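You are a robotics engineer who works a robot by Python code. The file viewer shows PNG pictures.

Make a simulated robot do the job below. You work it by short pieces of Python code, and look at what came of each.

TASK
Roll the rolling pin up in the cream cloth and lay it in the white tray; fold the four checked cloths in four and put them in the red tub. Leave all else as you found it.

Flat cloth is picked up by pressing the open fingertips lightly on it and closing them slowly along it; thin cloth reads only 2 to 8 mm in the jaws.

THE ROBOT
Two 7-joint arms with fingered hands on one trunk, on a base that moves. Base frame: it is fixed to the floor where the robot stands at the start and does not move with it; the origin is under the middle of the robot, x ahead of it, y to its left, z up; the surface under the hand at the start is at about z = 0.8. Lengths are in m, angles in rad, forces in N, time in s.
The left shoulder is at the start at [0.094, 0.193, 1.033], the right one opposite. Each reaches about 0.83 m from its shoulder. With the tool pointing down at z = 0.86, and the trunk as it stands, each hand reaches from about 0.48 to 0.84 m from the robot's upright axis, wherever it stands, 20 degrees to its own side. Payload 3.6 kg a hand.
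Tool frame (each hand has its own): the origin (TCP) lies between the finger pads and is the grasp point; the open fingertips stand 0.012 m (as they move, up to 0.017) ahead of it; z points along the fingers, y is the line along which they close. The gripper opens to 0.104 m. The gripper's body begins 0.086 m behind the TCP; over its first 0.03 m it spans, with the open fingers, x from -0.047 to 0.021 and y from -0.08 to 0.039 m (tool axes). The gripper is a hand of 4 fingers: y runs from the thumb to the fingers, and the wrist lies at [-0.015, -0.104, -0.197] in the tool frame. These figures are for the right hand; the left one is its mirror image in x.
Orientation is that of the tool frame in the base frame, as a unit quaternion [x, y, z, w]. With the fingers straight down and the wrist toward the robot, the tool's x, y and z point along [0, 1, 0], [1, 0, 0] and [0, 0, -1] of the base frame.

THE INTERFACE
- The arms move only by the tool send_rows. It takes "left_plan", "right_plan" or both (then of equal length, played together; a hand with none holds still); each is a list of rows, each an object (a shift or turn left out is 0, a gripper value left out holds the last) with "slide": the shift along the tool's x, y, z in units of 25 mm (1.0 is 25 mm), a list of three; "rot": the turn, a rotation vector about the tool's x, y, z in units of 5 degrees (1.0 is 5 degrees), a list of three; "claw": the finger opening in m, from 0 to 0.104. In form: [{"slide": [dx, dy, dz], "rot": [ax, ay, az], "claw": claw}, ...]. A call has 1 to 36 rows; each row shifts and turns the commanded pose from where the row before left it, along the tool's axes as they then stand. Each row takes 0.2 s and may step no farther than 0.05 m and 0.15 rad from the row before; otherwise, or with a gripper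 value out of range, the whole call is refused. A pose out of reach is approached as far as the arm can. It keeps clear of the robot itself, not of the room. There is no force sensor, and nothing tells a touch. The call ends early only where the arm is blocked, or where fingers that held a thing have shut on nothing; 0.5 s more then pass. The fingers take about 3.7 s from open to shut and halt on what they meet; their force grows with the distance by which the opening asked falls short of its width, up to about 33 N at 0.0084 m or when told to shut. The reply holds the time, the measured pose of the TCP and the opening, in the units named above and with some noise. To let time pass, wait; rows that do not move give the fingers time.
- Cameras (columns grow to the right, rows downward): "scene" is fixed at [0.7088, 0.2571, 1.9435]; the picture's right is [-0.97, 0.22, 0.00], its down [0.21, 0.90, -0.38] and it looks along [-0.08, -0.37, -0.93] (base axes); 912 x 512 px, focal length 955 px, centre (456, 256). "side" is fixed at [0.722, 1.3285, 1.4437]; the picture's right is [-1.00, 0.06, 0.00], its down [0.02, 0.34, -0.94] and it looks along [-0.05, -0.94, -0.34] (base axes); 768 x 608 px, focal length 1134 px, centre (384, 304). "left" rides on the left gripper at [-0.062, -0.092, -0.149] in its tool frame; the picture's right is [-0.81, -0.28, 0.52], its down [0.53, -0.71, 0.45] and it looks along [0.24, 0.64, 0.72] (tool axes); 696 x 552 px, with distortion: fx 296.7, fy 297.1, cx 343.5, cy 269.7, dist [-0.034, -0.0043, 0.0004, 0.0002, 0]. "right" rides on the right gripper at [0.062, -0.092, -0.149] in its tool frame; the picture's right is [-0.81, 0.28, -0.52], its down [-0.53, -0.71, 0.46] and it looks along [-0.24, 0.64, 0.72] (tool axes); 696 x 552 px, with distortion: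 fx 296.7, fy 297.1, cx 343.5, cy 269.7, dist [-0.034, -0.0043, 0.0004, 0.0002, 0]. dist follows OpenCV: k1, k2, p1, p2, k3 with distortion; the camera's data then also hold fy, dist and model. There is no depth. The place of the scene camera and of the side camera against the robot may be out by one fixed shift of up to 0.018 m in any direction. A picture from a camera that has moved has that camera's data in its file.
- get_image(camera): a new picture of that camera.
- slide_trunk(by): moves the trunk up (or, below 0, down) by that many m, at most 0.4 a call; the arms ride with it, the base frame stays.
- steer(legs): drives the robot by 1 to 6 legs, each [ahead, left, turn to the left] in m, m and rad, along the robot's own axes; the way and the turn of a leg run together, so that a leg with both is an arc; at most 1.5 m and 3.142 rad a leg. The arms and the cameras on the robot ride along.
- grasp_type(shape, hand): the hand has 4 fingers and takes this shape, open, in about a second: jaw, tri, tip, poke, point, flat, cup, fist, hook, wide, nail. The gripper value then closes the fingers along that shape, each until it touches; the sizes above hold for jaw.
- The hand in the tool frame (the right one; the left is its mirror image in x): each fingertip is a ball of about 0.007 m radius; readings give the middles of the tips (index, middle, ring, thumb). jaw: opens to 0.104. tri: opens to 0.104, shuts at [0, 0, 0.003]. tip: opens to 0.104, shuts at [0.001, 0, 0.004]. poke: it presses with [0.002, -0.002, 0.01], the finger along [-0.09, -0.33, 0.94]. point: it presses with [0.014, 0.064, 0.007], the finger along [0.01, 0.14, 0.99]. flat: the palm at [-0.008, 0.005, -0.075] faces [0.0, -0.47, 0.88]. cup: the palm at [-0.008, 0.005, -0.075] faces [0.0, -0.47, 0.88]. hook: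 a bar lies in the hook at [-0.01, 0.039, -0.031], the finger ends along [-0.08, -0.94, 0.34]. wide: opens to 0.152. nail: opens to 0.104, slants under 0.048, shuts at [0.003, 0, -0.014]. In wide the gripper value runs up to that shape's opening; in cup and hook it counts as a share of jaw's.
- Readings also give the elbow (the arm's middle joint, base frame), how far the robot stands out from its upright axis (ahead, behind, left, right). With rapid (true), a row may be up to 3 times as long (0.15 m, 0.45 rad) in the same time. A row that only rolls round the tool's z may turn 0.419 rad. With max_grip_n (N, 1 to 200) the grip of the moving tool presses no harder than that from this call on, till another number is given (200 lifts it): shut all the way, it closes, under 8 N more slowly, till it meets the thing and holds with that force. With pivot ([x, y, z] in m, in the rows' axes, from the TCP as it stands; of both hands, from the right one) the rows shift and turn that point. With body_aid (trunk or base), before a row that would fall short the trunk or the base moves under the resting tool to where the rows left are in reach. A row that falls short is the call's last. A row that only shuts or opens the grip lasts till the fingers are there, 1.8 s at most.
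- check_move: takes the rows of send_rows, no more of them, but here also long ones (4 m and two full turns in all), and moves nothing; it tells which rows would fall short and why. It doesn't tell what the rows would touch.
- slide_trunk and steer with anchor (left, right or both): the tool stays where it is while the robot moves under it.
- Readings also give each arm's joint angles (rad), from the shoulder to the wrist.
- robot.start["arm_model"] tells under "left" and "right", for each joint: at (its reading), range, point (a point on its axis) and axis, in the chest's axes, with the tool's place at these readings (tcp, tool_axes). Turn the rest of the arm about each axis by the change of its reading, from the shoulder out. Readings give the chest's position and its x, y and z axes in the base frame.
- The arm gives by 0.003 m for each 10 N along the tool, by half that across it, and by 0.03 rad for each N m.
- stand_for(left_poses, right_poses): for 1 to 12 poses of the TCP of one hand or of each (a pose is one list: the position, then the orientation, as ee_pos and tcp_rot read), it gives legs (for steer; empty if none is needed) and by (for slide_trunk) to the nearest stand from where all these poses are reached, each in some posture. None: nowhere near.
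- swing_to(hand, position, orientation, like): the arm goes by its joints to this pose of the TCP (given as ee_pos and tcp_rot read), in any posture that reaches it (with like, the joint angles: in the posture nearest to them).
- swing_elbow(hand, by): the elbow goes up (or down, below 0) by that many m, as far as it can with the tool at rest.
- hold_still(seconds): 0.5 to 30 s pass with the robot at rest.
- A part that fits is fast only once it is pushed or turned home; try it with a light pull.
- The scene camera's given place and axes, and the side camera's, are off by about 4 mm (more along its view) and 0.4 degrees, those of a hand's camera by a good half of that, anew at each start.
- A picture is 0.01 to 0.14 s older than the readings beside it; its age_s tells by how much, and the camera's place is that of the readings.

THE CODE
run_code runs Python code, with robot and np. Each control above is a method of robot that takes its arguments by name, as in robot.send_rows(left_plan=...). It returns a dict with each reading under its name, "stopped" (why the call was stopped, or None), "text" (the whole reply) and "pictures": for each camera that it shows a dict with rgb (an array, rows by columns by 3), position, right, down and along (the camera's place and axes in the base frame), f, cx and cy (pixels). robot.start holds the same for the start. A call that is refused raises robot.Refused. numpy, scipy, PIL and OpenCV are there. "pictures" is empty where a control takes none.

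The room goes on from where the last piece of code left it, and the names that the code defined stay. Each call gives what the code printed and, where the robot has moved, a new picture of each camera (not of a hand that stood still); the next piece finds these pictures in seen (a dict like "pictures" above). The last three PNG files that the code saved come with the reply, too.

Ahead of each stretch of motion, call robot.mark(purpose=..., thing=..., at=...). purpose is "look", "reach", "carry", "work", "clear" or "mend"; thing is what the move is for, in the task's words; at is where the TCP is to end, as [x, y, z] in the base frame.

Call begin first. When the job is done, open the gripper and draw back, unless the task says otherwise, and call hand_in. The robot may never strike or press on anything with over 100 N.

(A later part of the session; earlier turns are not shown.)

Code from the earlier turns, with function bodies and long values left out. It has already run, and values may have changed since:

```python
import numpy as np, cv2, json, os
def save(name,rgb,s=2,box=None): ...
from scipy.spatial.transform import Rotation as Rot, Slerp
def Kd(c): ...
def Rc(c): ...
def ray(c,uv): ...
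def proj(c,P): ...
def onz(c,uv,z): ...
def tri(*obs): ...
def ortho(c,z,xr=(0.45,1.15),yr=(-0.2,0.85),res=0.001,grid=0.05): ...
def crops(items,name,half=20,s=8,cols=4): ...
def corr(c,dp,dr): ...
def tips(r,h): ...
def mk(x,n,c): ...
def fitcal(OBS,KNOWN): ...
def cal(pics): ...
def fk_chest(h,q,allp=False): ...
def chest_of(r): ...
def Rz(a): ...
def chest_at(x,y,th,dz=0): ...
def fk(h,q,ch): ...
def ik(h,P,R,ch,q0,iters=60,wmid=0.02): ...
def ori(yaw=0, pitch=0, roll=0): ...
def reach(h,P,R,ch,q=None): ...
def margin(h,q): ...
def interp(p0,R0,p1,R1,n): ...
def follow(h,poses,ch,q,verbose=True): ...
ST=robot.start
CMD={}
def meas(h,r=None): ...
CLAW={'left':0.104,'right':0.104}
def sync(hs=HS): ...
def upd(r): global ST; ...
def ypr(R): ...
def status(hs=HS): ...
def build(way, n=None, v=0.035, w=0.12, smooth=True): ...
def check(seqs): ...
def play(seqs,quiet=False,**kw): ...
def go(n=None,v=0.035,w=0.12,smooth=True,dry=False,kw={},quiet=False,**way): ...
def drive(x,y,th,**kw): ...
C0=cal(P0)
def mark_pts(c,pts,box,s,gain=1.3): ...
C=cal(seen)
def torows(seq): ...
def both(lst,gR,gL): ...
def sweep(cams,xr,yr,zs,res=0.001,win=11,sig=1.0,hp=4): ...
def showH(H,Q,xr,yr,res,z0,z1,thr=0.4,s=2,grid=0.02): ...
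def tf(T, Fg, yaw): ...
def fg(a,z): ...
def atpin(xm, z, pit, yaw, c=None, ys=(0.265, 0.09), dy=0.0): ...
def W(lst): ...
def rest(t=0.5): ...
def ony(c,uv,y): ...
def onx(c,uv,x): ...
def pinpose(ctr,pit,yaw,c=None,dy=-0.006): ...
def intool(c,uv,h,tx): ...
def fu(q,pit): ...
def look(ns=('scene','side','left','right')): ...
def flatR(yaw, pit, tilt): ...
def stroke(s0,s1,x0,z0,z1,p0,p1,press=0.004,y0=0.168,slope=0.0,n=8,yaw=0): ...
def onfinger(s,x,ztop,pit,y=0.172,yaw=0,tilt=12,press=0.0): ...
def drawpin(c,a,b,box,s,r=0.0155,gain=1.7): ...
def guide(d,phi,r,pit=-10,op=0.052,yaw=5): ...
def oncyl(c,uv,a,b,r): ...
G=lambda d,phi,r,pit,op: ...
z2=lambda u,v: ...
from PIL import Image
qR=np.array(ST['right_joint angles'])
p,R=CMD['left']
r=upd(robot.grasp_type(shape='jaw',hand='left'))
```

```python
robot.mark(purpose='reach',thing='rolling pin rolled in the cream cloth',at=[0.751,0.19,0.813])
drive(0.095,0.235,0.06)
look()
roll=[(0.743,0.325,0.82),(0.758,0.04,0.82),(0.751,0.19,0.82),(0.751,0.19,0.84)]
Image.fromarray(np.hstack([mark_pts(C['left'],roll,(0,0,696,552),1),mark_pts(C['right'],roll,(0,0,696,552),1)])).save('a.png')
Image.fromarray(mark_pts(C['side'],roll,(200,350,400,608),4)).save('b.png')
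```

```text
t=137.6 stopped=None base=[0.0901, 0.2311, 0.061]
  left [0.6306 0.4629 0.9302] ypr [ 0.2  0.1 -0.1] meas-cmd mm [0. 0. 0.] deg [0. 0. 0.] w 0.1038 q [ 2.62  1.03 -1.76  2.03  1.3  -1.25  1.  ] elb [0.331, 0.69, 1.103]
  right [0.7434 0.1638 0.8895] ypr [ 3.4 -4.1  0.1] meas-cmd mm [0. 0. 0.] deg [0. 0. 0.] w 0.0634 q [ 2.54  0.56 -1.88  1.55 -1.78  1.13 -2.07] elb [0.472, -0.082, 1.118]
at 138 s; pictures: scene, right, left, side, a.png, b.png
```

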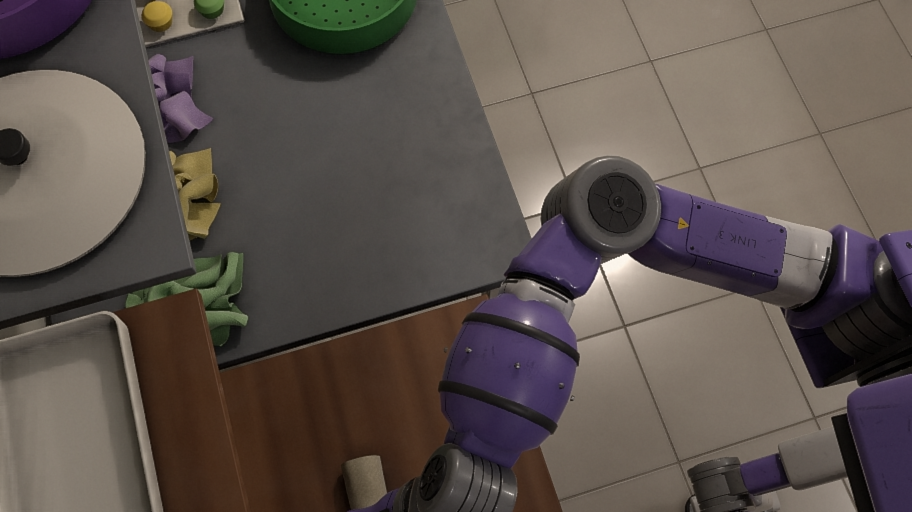

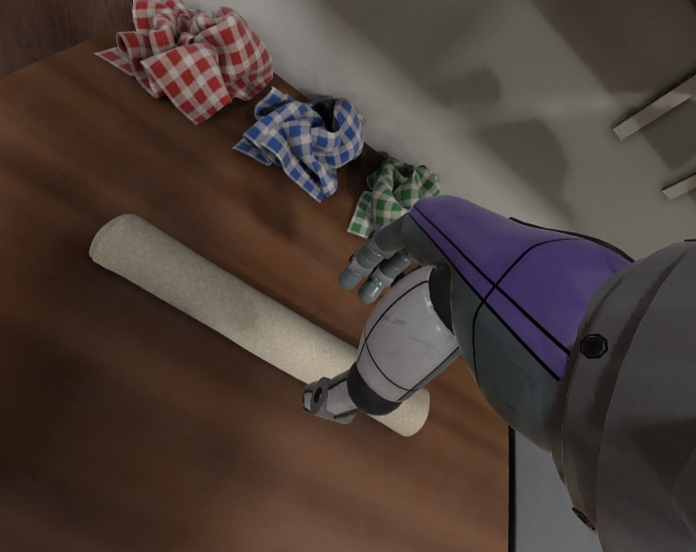

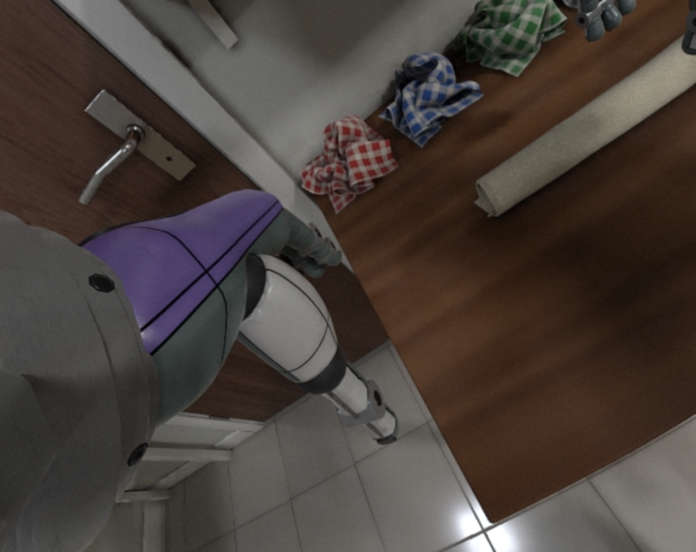

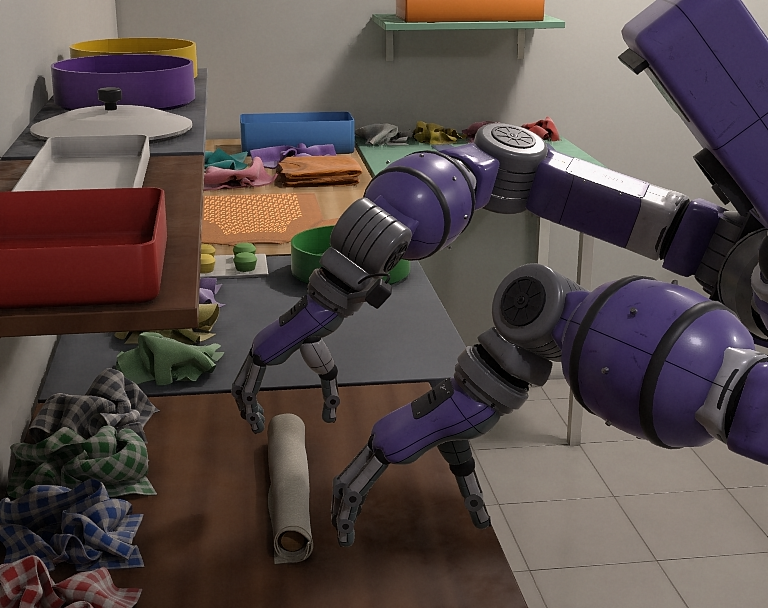

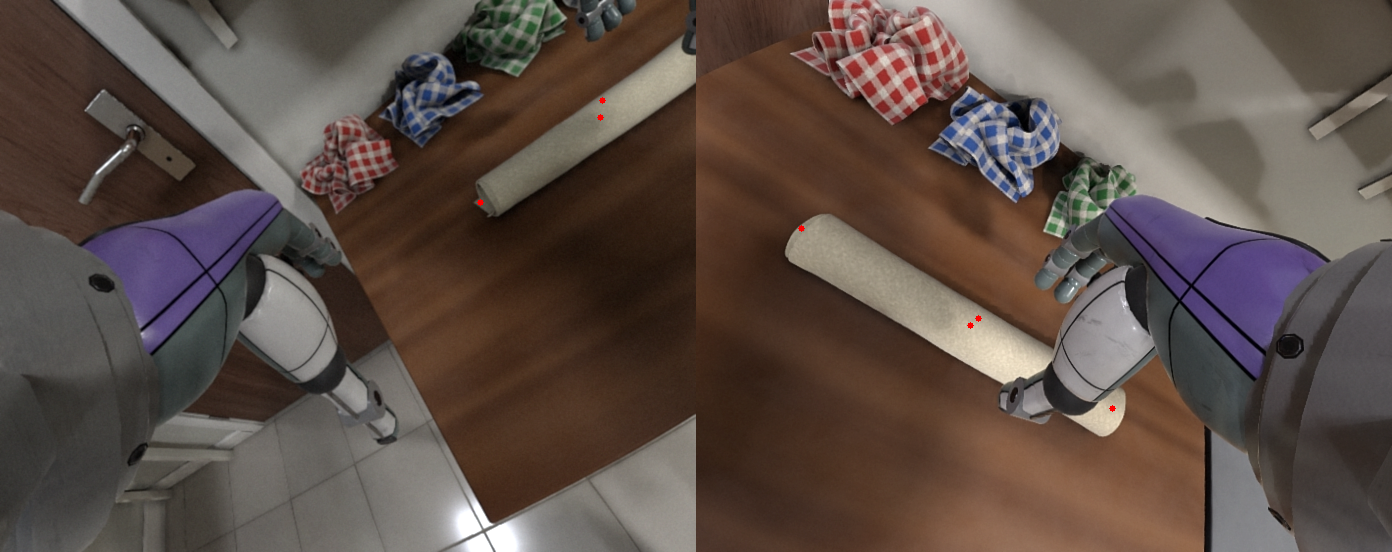

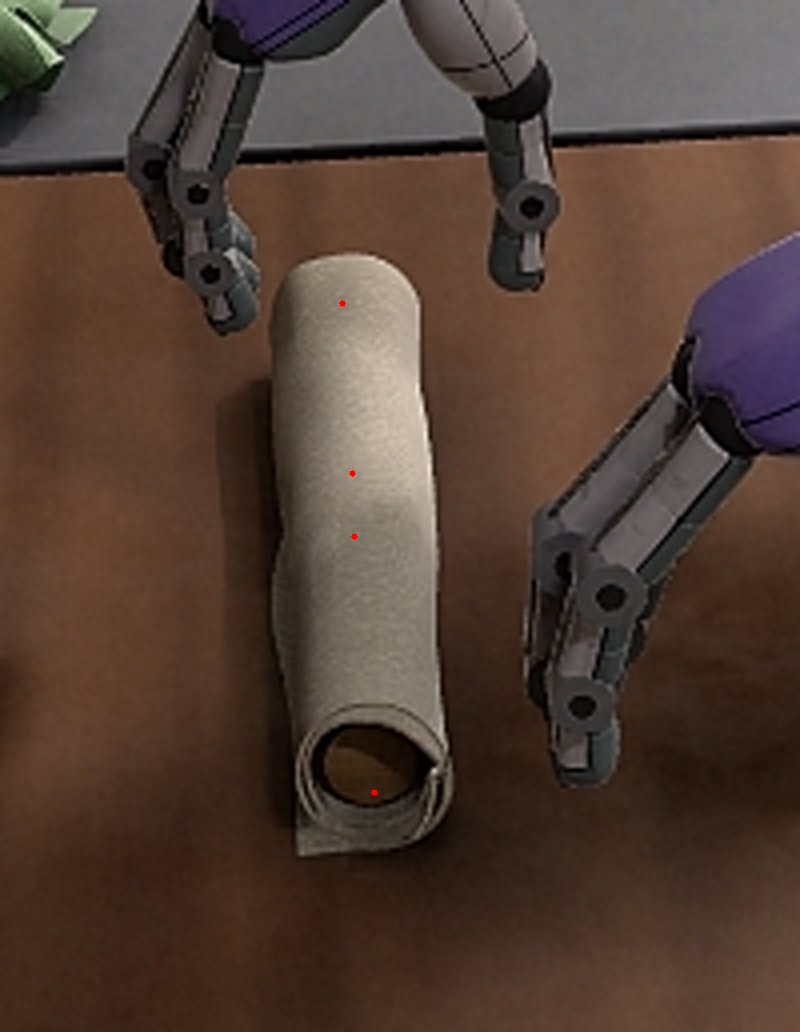

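```python
c=C['right']; im=c['rgb'].astype(float)
m=((im[...,2]>0.62*im[...,0])&(im.mean(2)>70))
def edges(c,m,y,z=0.82,x0=0.70,x1=0.80):
    xs=np.arange(x0,x1,0.0005);uv=proj(c,np.c_[xs,np.full(len(xs),y),np.full(len(xs),z)])
    v=m[np.clip(uv[:,1].round().astype(int),0,m.shape[0]-1),np.clip(uv[:,0].round().astype(int),0,m.shape[1]-1)]
    return (xs[v].min(),xs[v].max()) if v.any() else None
for y in [0.06,0.17,0.19,0.22,0.26,0.30]:
    e=edges(c,m,y); print(y,e,None if e is None else (round(np.mean(e),4),round(e[1]-e[0],4)))
Image.fromarray(np.hstack([ortho(C[n],0.82,(0.68,0.82),(0.0,0.36),0.0005,0.02) for n in ['right','left']])).save('a.png')
Image.fromarray(np.hstack([ortho(C[n],0.82,(0.68,0.82),(0.0,0.36),0.0005,0.02) for n in ['side','scene']])).save('b.png')
Image.fromarray(np.hstack([ortho(C[n],0.802,(0.84,1.1),(0.1,0.52),0.0006,0.02) for n in ['right','left']])).save('c.png')
```

```text
0.06 (np.float64(0.7299999999999967), np.float64(0.7999999999999889)) (np.float64(0.765), np.float64(0.07))
0.17 (np.float64(0.7249999999999972), np.float64(0.7704999999999922)) (np.float64(0.7477), np.float64(0.0455))
0.19 (np.float64(0.7244999999999973), np.float64(0.7694999999999923)) (np.float64(0.747), np.float64(0.045))
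0.22 (np.float64(0.7244999999999973), np.float64(0.7674999999999925)) (np.float64(0.746), np.float64(0.043))
0.26 (np.float64(0.7234999999999974), np.float64(0.7649999999999928)) (np.float64(0.7442), np.float64(0.0415))
0.3 (np.float64(0.7214999999999976), np.float64(0.7639999999999929)) (np.float64(0.7427), np.float64(0.0425))
at 138 s; pictures: a.png, b.png, c.png
```

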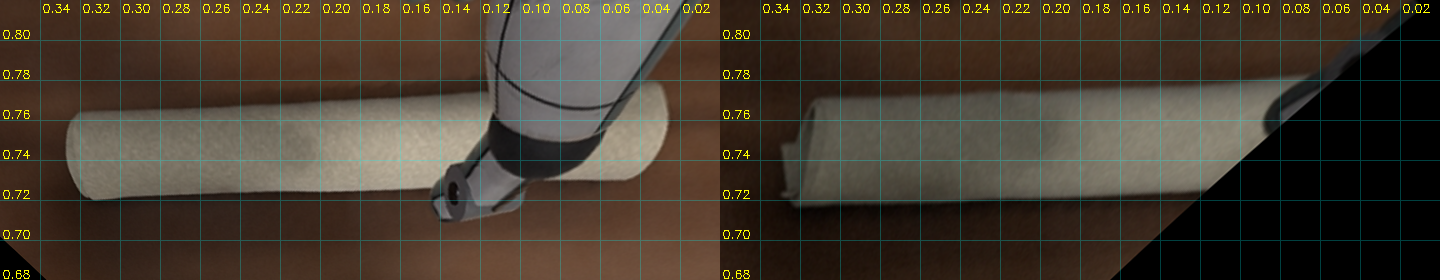

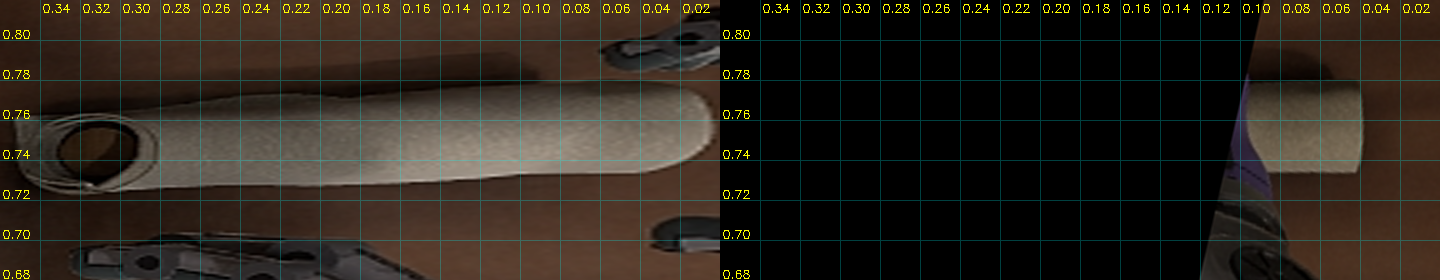

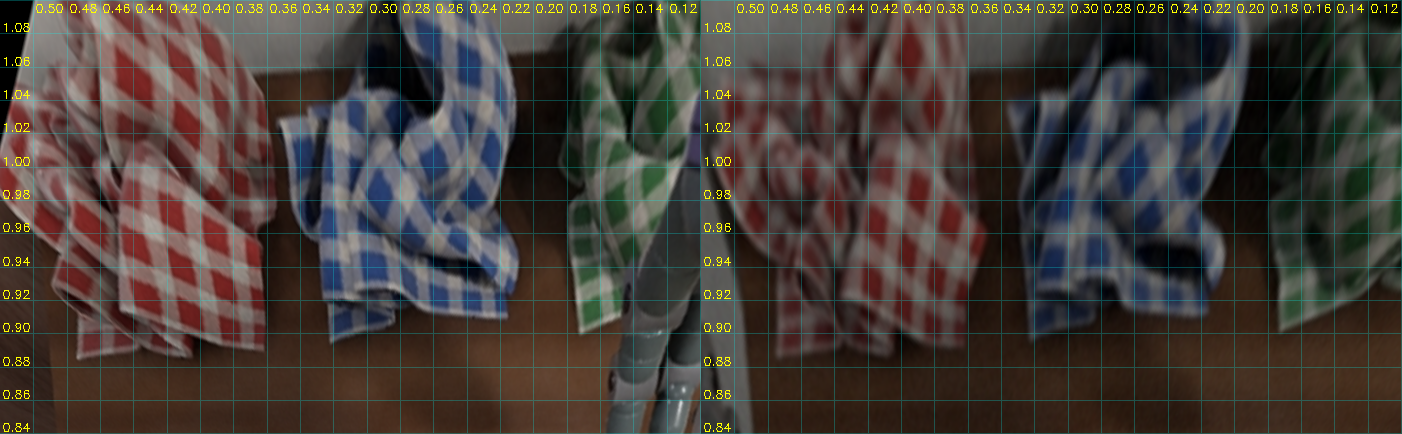

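```python
C2={k:dict(v) for k,v in C.items()}
robot.mark(purpose='reach',thing='rolling pin rolled in the cream cloth',at=[0.7485,0.192,0.815])
R=ori(3,0.5)
go(right=[((0.7485,0.19,0.862),R,0.066),((0.7485,0.192,0.815),R,0.066)],n=[3,4])
go(right=[(None,None,0.046),(None,None,0.036),(None,None,0.02)],n=[3,3,3],kw=dict(max_grip_n=18))
rest(0.5); status(['right']); print(ST['right_fingertips']); print(tips(ST,'right'))
look(); save('a.png',C['side']['rgb'],4,(200,380,400,608))
```

```text
rows 7
t=139.9 stopped=None base=[0.0904, 0.2314, 0.061]
  right [0.7482 0.1915 0.8161] ypr [ 3.1  0.6 -0.1] meas-cmd mm [-0.3 -0.5  1.1] deg [-0.1 -0.1  0.1] w 0.0656 q [ 2.42  0.5  -1.94  1.59 -2.04  1.04 -1.84] elb [0.489, -0.063, 1.084]
rows 9
t=142.7 stopped=None base=[0.0904, 0.2314, 0.061]
  right [0.7477 0.1918 0.8154] ypr [ 3.1  0.6 -0.1] meas-cmd mm [-0.8 -0.2  0.4] deg [-0.1 -0.1  0.1] w 0.0317 q [ 2.42  0.5  -1.94  1.59 -2.04  1.04 -1.84] elb [0.489, -0.063, 1.083]
t=143.2 stopped=None base=[0.0904, 0.2314, 0.061]
  right [0.7478 0.1918 0.8155] ypr [ 3.1  0.6 -0.1] meas-cmd mm [-0.7 -0.2  0.5] deg [-0.1 -0.1  0.1] w 0.0312 q [ 2.42  0.5  -1.94  1.59 -2.04  1.04 -1.84] elb [0.489, -0.063, 1.083]
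[[0.0071, 0.0234, 0.0037], [-0.0105, 0.0228, 0.0031], [-0.0278, 0.0226, 0.0001], [0.0008, -0.0221, 0.0026]]
[[0.7708 0.2001 0.812 ]
 [0.7712 0.1825 0.8126]
 [0.7719 0.1653 0.8157]
 [0.7257 0.1914 0.8127]]
at 143 s; pictures: scene, right, side, a.png
```

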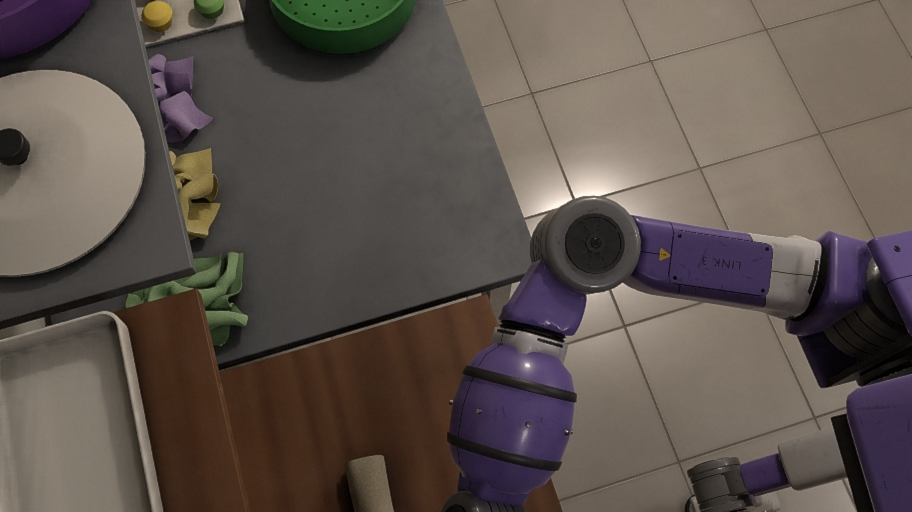

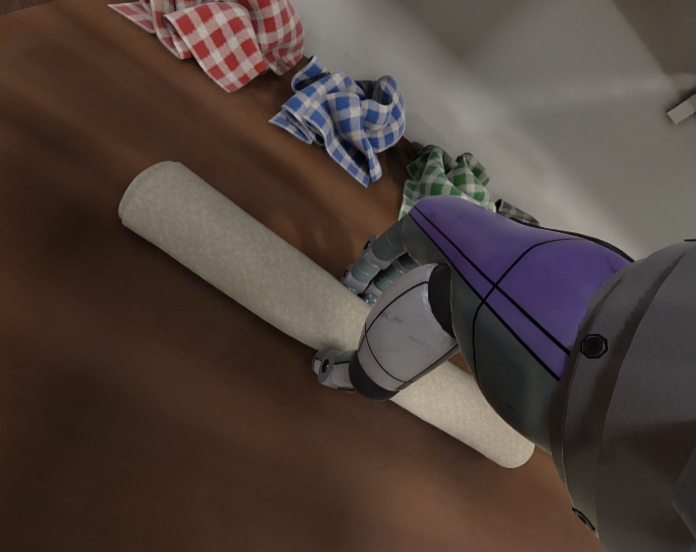

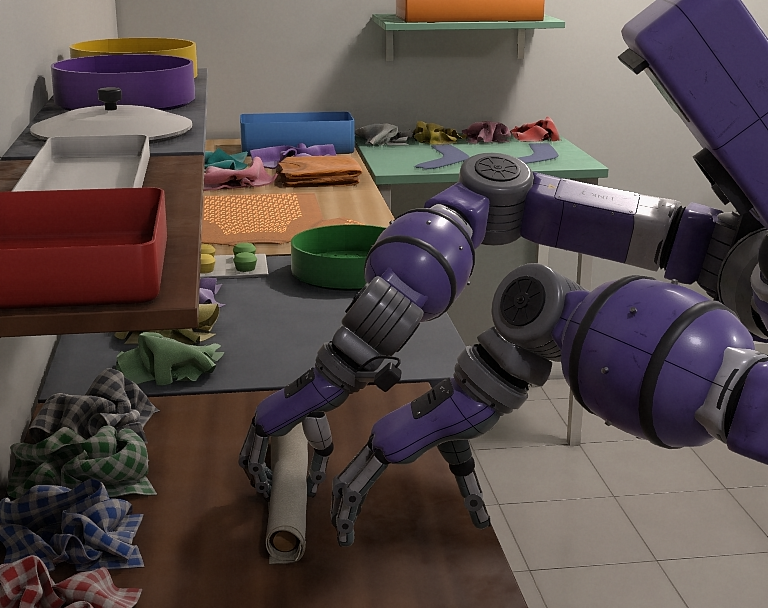

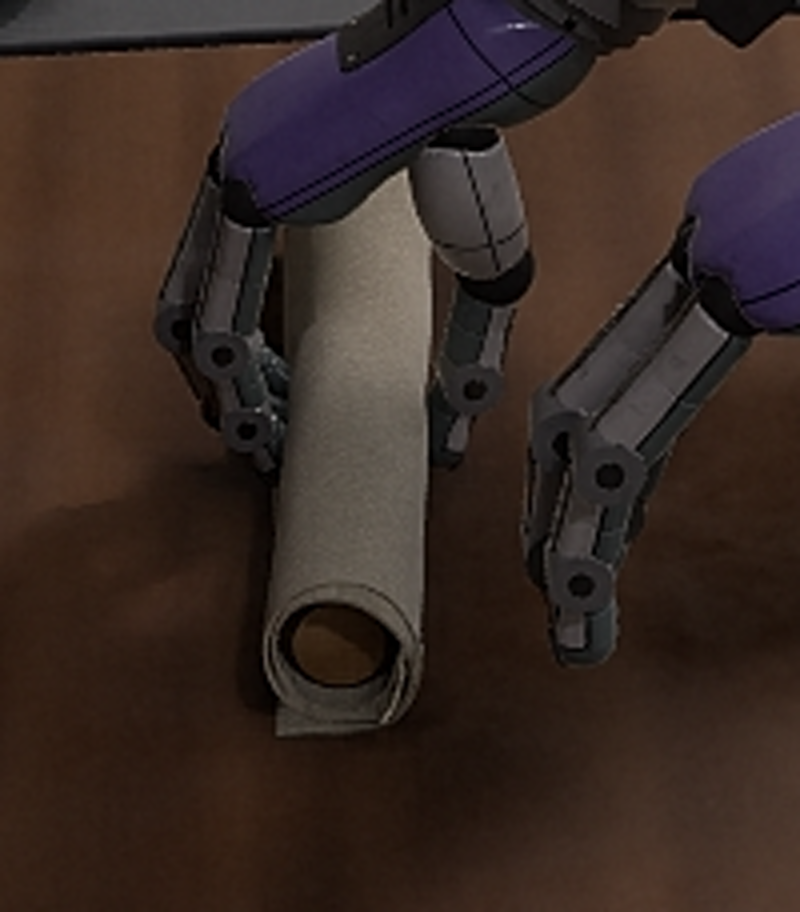

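```python
robot.mark(purpose='carry',thing='rolling pin rolled in the cream cloth',at=[0.96,0.11,1.16])
go(right=[((0.7485,0.192,0.825),None,None),((0.7485,0.188,0.875),None,None)],n=[3,4])
print(ST['right_fingertips'])
look(); save('a.png',C['side']['rgb'],4,(200,330,400,608))
```

```text
rows 7
t=145.1 stopped=None base=[0.0904, 0.2314, 0.061]
  right [0.7475 0.1877 0.8759] ypr [ 3.1  0.6 -0.1] meas-cmd mm [-1.  -0.3  0.9] deg [-0.1 -0.1  0.1] w 0.031 q [ 2.52  0.51 -1.91  1.59 -1.91  1.1  -1.92] elb [0.479, -0.068, 1.115]
[[0.0071, 0.0234, 0.0037], [-0.0105, 0.0228, 0.0031], [-0.0278, 0.0226, 0.0001], [0.0019, -0.0211, 0.0028]]
at 147 s; pictures: scene, right, side, a.png
```

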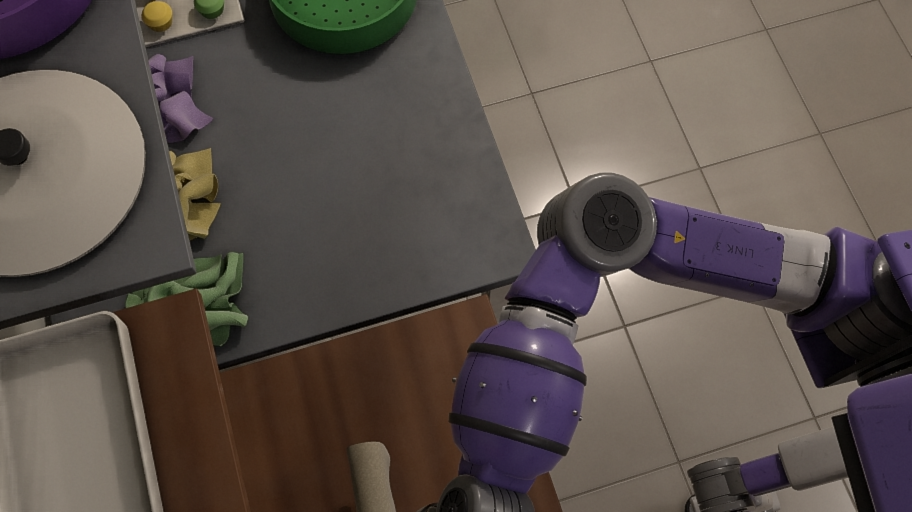

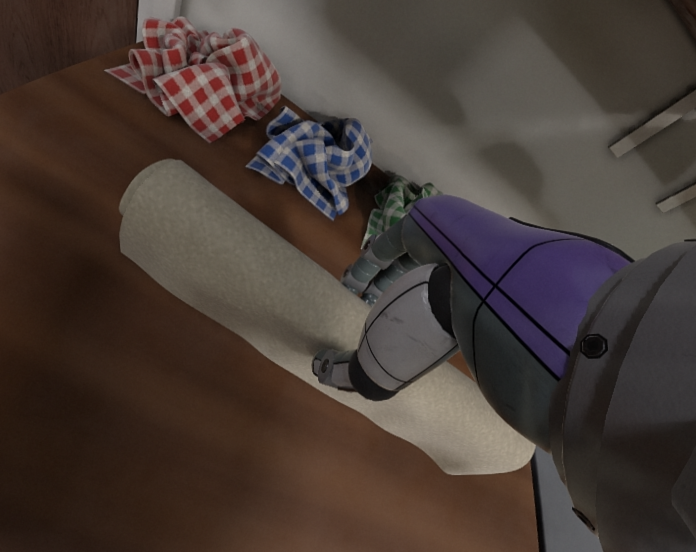

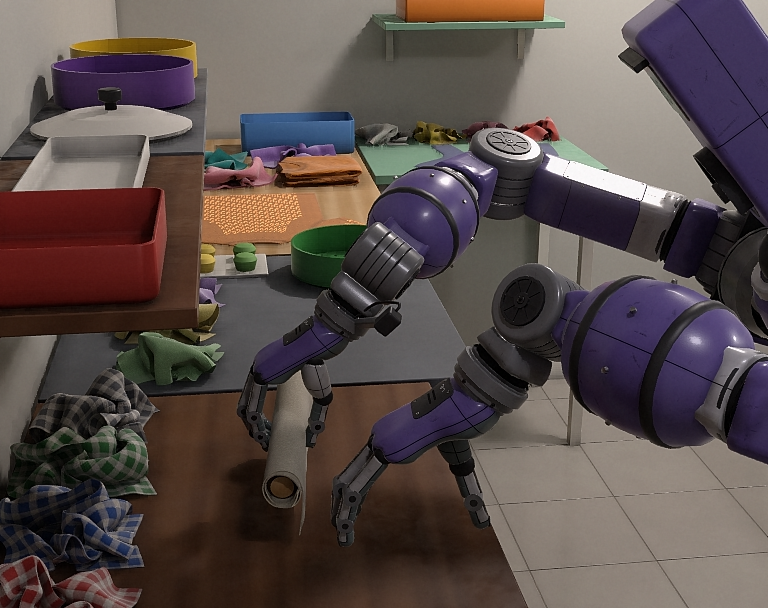

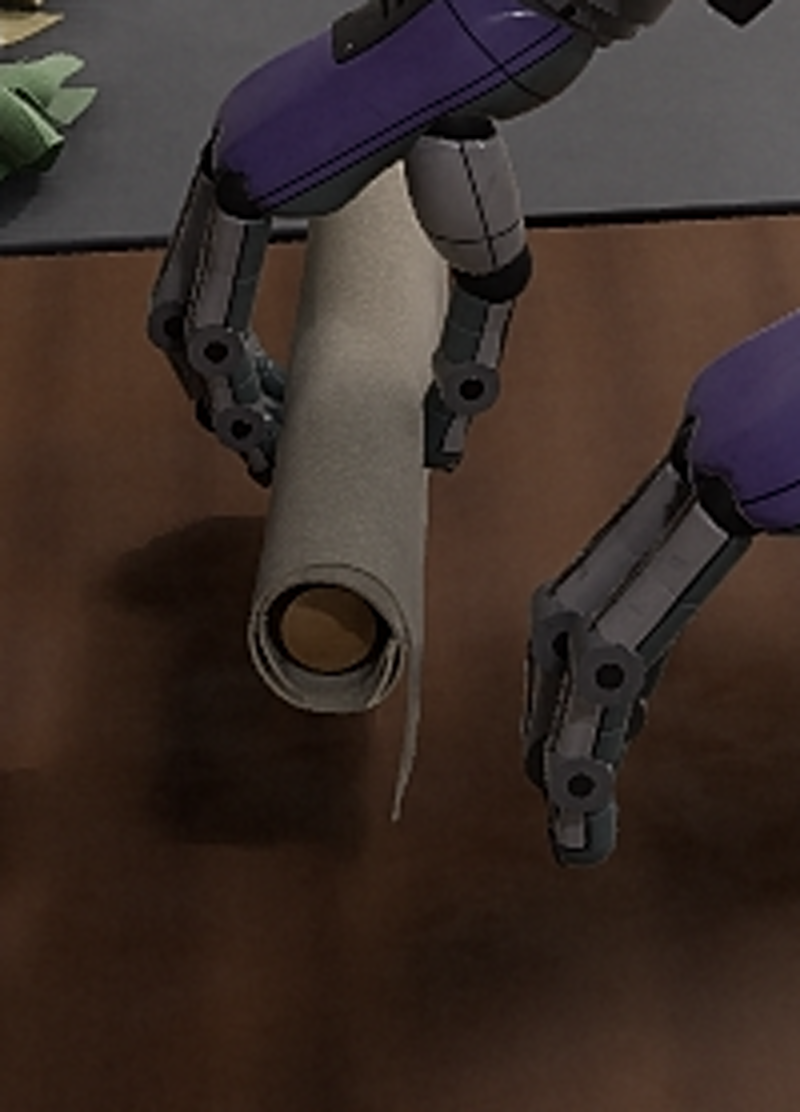

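```python
r=upd(robot.slide_trunk(by=0.26)); print(r['stopped']); status(); print(r['right_fingertips'], r['chest position'], r['chest axes'], r['trunk travel left (down, up)'])
sync()
look()
Image.fromarray(np.hstack([C['left']['rgb'],C['right']['rgb']])).save('a.png')
```

```text
None
t=150.4 stopped=None base=[0.0905, 0.2314, 0.061]
  left [0.6312 0.4628 1.1881] ypr [ 0.1  0.2 -0.3] meas-cmd mm [  0.6  -0.1 257.9] deg [-0.2 -0.1 -0.1] w 0.1038 q [ 1.64  0.83 -1.12  1.7   1.09 -1.46  0.73] elb [0.315, 0.649, 1.283]
  right [0.7477 0.1879 1.1336] ypr [ 3.1  0.7 -0.1] meas-cmd mm [ -0.8  -0.1 258.6] deg [-0.1 -0.2  0.1] w 0.031 q [ 1.9   0.36 -1.72  1.14 -1.92  1.09 -2.23] elb [0.427, -0.026, 1.336]
[[0.0071, 0.0234, 0.0037], [-0.0109, 0.0228, 0.0022], [-0.0281, 0.0207, 0.0006], [0.0012, -0.0223, 0.0029]] [0.091, 0.2299, 1.3023] [[0.9801, 0.0603, -0.189], [-0.0614, 0.9981, 0.0001], [0.1886, 0.0115, 0.982]] [-0.521, 0.015]
at 151 s; pictures: scene, right, left, side, a.png
```

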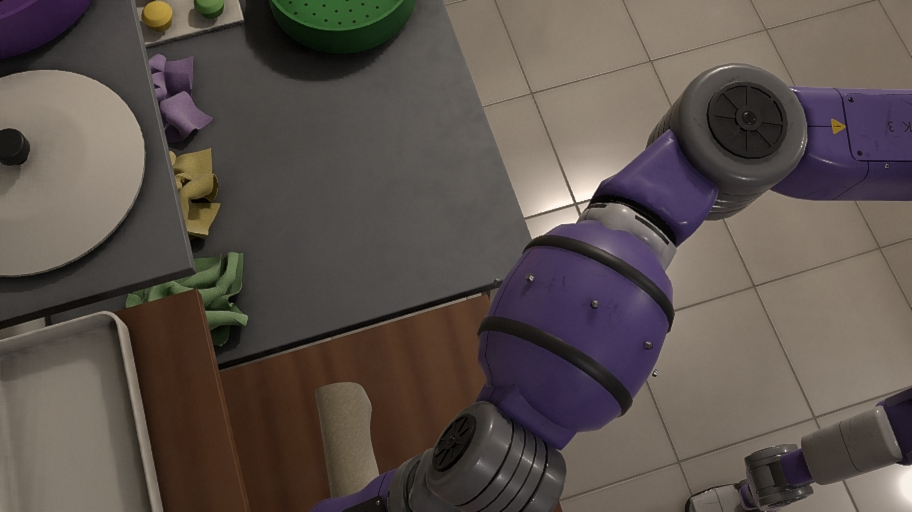

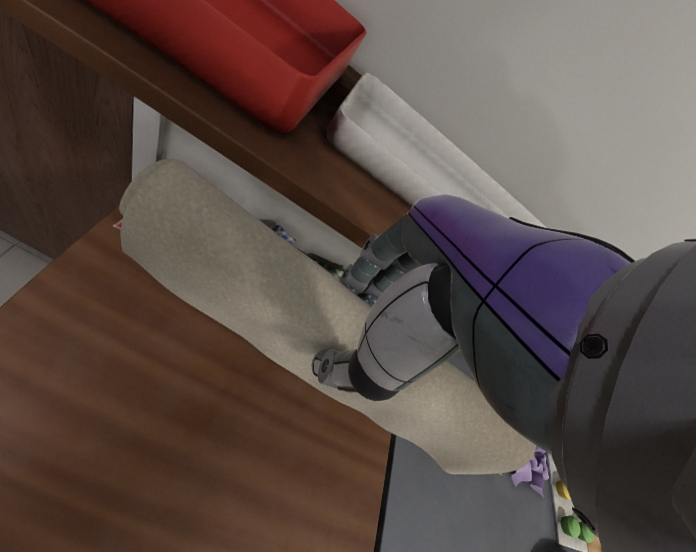

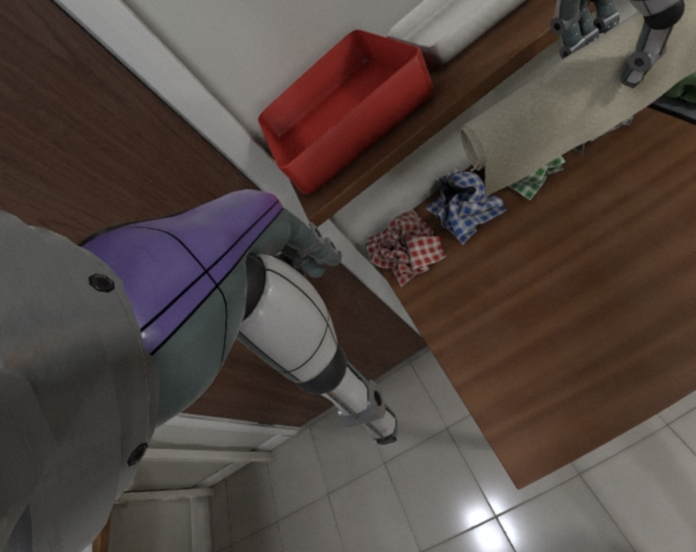

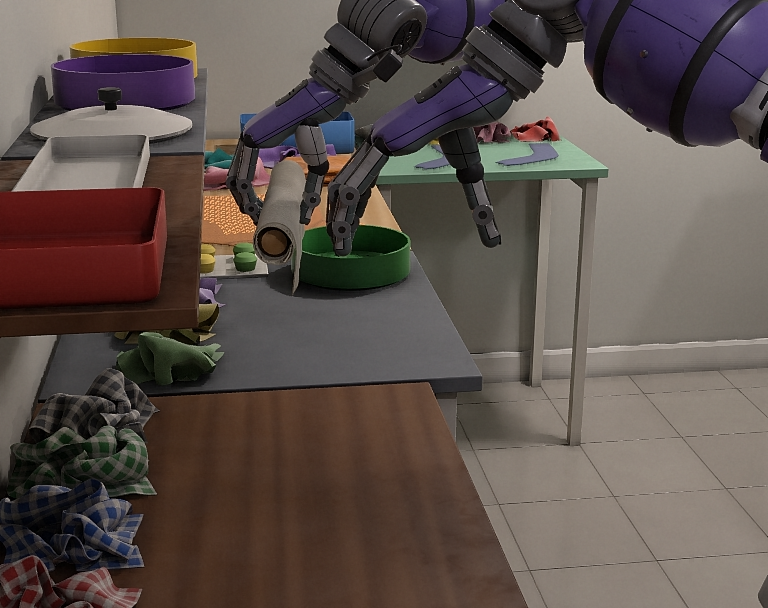

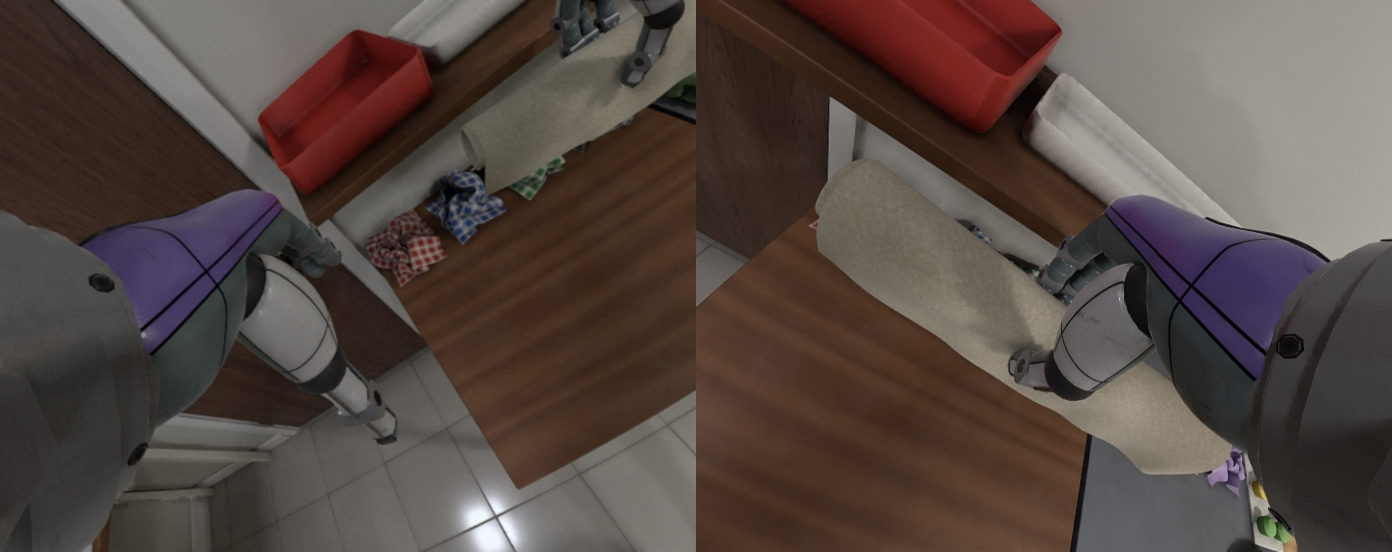

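```python
C3={k:dict(v) for k,v in C.items()}
save('a.png',np.clip(C['left']['rgb']*1.5,0,255).astype(np.uint8),4,(240,0,530,230))
save('b.png',np.clip(C['right']['rgb']*1.5,0,255).astype(np.uint8),3,(60,0,560,250))
print(ST['stands out'])
for px in [(727,435),(815,440),(770,457)]: print(onz(C0['scene'] if False else C['scene'],px,0.1)-[-0.027,0.114,0])
def quat(R): return list(Rot.from_matrix(R).as_quat())
print(robot.stand_for(right_poses=[[0.975,0.11,1.24]+quat(ori(5,2)),[0.955,0.11,1.16]+quat(ori(5,2))])['text'])
save('c.png',C0['side']['rgb'],3,(0,120,260,350))
```

```text
[0.71, 0.26, 0.48, 0.35]
[ 0.119  -0.1004  0.1   ]
[-0.0445 -0.0529  0.1   ]
[ 0.0521 -0.0414  0.1   ]
legs: [[0.3, -0.075, 0.0]]
by: 0.0
at 151 s; pictures: scene, side, a.png, b.png, c.png
```

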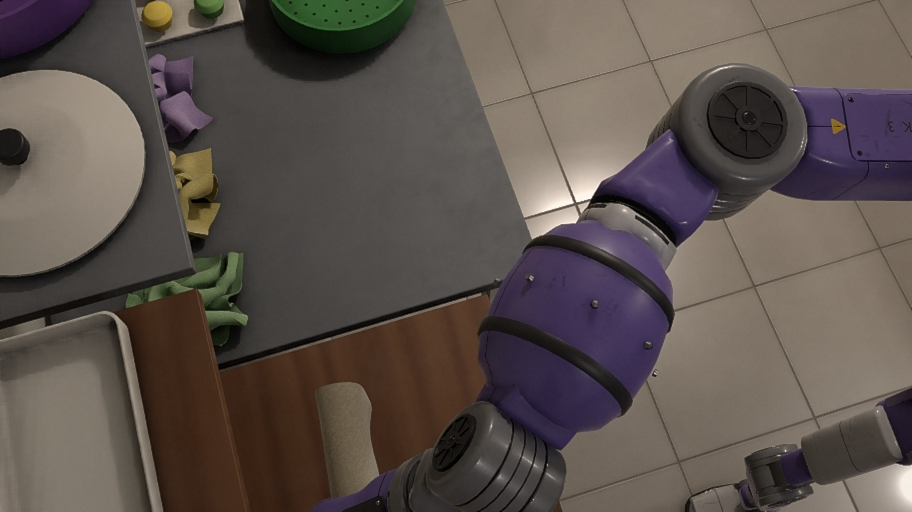

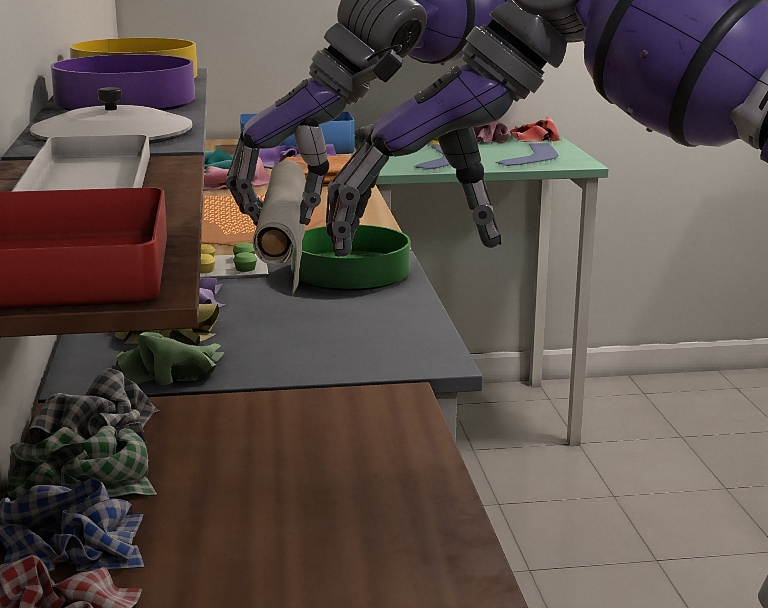

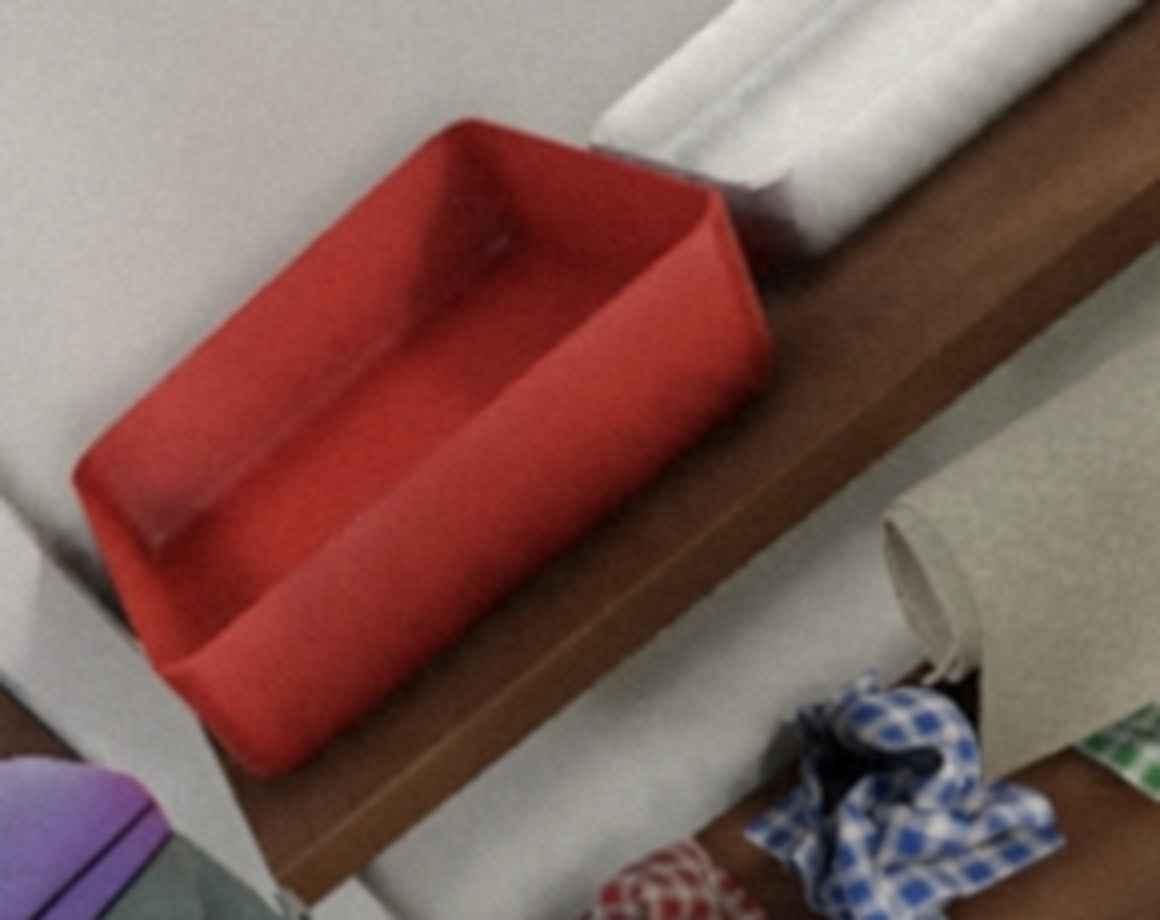

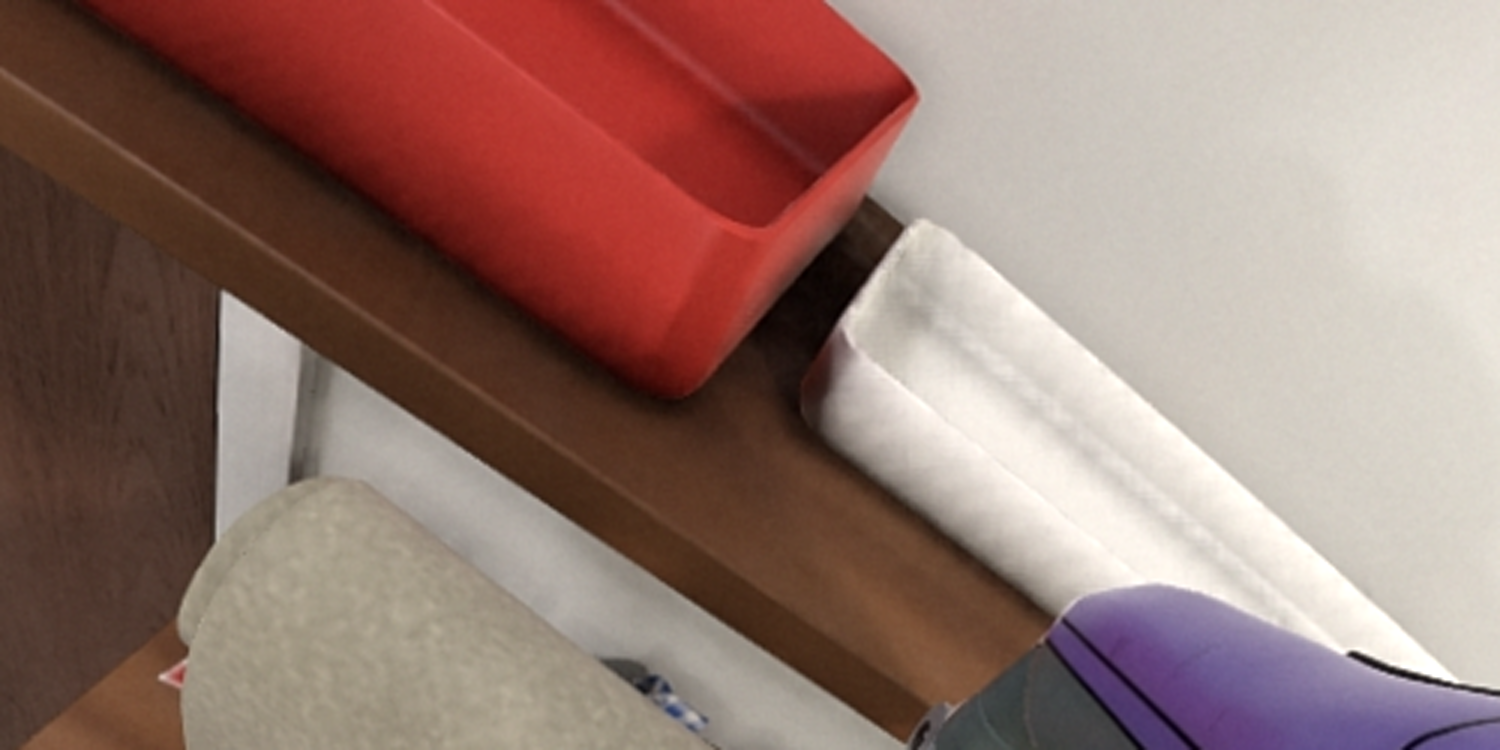

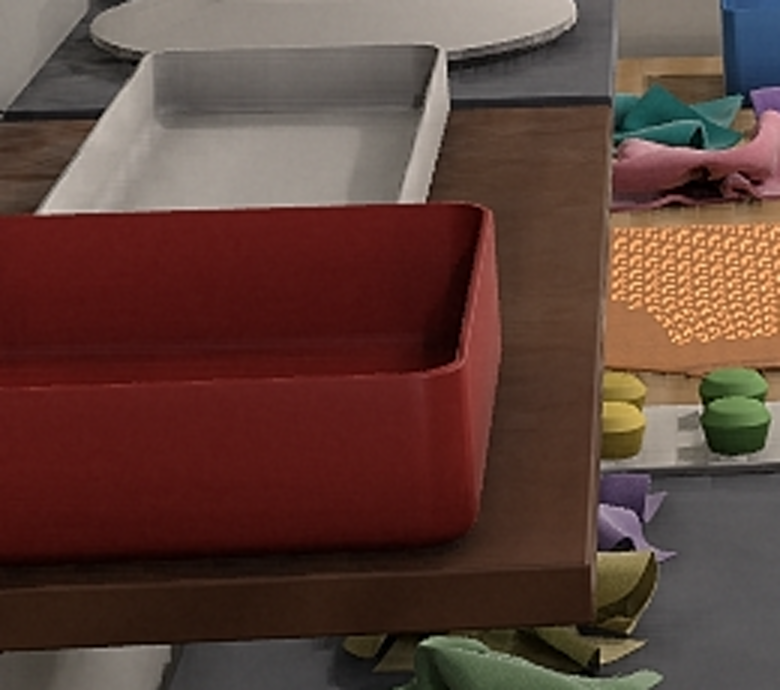

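```python
L,Rr,S,Sc=C3['left'],C3['right'],C3['side'],C3['scene']
l=lambda u,v:(240+u/4-0.375,v/4-0.375); rr=lambda u,v:(60+u/3-0.33,v/3-0.33); s=lambda u,v:(u/3-0.33,120+v/3-0.33)
print('tub FR',tri((L,l(720,192)),(Rr,rr(760,235)),(S,s(488,207))))
print('tub BR',tri((L,l(466,120)),(Rr,rr(916,94))))
print('tub FL',tri((L,l(166,674)),(S,s(460,368))))
for z in (1.19,1.195,1.2): print(z,[onz(L,l(*p),z).round(3) for p in [(720,192),(466,120),(73,476),(166,674)]])
print('tray FL',tri((L,l(778,184)),(Rr,rr(843,325))),'BL',tri((L,l(592,142)),(Rr,rr(917,222))))
print('tray BR,FR', tri((S,s(147,52)),(Sc,(0,343))) , tri((S,s(441,46)),(Sc,(118,316))))
for z in (1.17,1.175,1.18): print(z,[onz(Rr,rr(*p),z).round(3) for p in [(843,325),(917,222)]],[onz(Sc,p,z).round(3) for p in [(108,313),(126,328),(160,510),(0,340)]])
print('tray foot',onz(Rr,rr(808,418),1.141),onz(L,l(815,258),1.141))
# roll in hand
print('roll left end',tri((S,(274,245)),(L,(470,147))), 'right end', onz(Sc,(341,384),1.155), meas('right')[0])
print('scene axis',onz(Sc,(339,400),1.139),onz(Sc,(349,470),1.139))
```

```text
tub FR (array([0.8565, 0.2927, 1.1922]), array([0.002 , 0.0013, 0.0017]))
tub BR (array([1.0355, 0.3071, 1.1896]), array([0.0004, 0.0004]))
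tub FL (array([0.8395, 0.4757, 1.1934]), array([0.0004, 0.0004]))
1.19 [array([0.865, 0.291, 1.19 ]), array([1.035, 0.307, 1.19 ]), array([1.019, 0.493, 1.19 ]), array([0.846, 0.477, 1.19 ])]
1.195 [array([0.854, 0.295, 1.195]), array([1.019, 0.31 , 1.195]), array([1.003, 0.49 , 1.195]), array([0.835, 0.475, 1.195])]
1.2 [array([0.843, 0.299, 1.2  ]), array([1.002, 0.313, 1.2  ]), array([0.987, 0.487, 1.2  ]), array([0.825, 0.472, 1.2  ])]
tray FL (array([0.8845, 0.2699, 1.1747]), array([0.0014, 0.0014])) BL (array([1.0009, 0.2797, 1.1691]), array([0.0005, 0.0005]))
tray BR,FR (array([ 1.0284, -0.0553,  1.1682]), array([0.0092, 0.0092])) (array([ 0.9182, -0.056 ,  1.1716]), array([0.0008, 0.0008]))
1.17 [array([0.898, 0.271, 1.17 ]), array([0.996, 0.279, 1.17 ])] [array([ 0.926, -0.061,  1.17 ]), array([ 0.912, -0.044,  1.17 ]), array([0.901, 0.114, 1.17 ]), array([ 1.018, -0.057,  1.17 ])]
1.175 [array([0.887, 0.27 , 1.175]), array([0.981, 0.278, 1.175])] [array([ 0.924, -0.059,  1.175]), array([ 0.911, -0.042,  1.175]), array([0.899, 0.115, 1.175]), array([ 1.016, -0.055,  1.175])]
1.18 [array([0.876, 0.269, 1.18 ]), array([0.966, 0.276, 1.18 ])] [array([ 0.923, -0.057,  1.18 ]), array([ 0.909, -0.04 ,  1.18 ]), array([0.898, 0.116, 1.18 ]), array([ 1.014, -0.053,  1.18 ])]
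tray foot [0.8998 0.2661 1.141 ] [0.8995 0.2602 1.141 ]
roll left end (array([0.7524, 0.3157, 1.1415]), array([0.0003, 0.0003])) right end [0.7424 0.041  1.155 ] [0.7477 0.1879 1.1336]
scene axis [0.7476 0.0501 1.139 ] [0.7502 0.111  1.139 ]
at 151 s; pictures: none, as the robot has not moved
```

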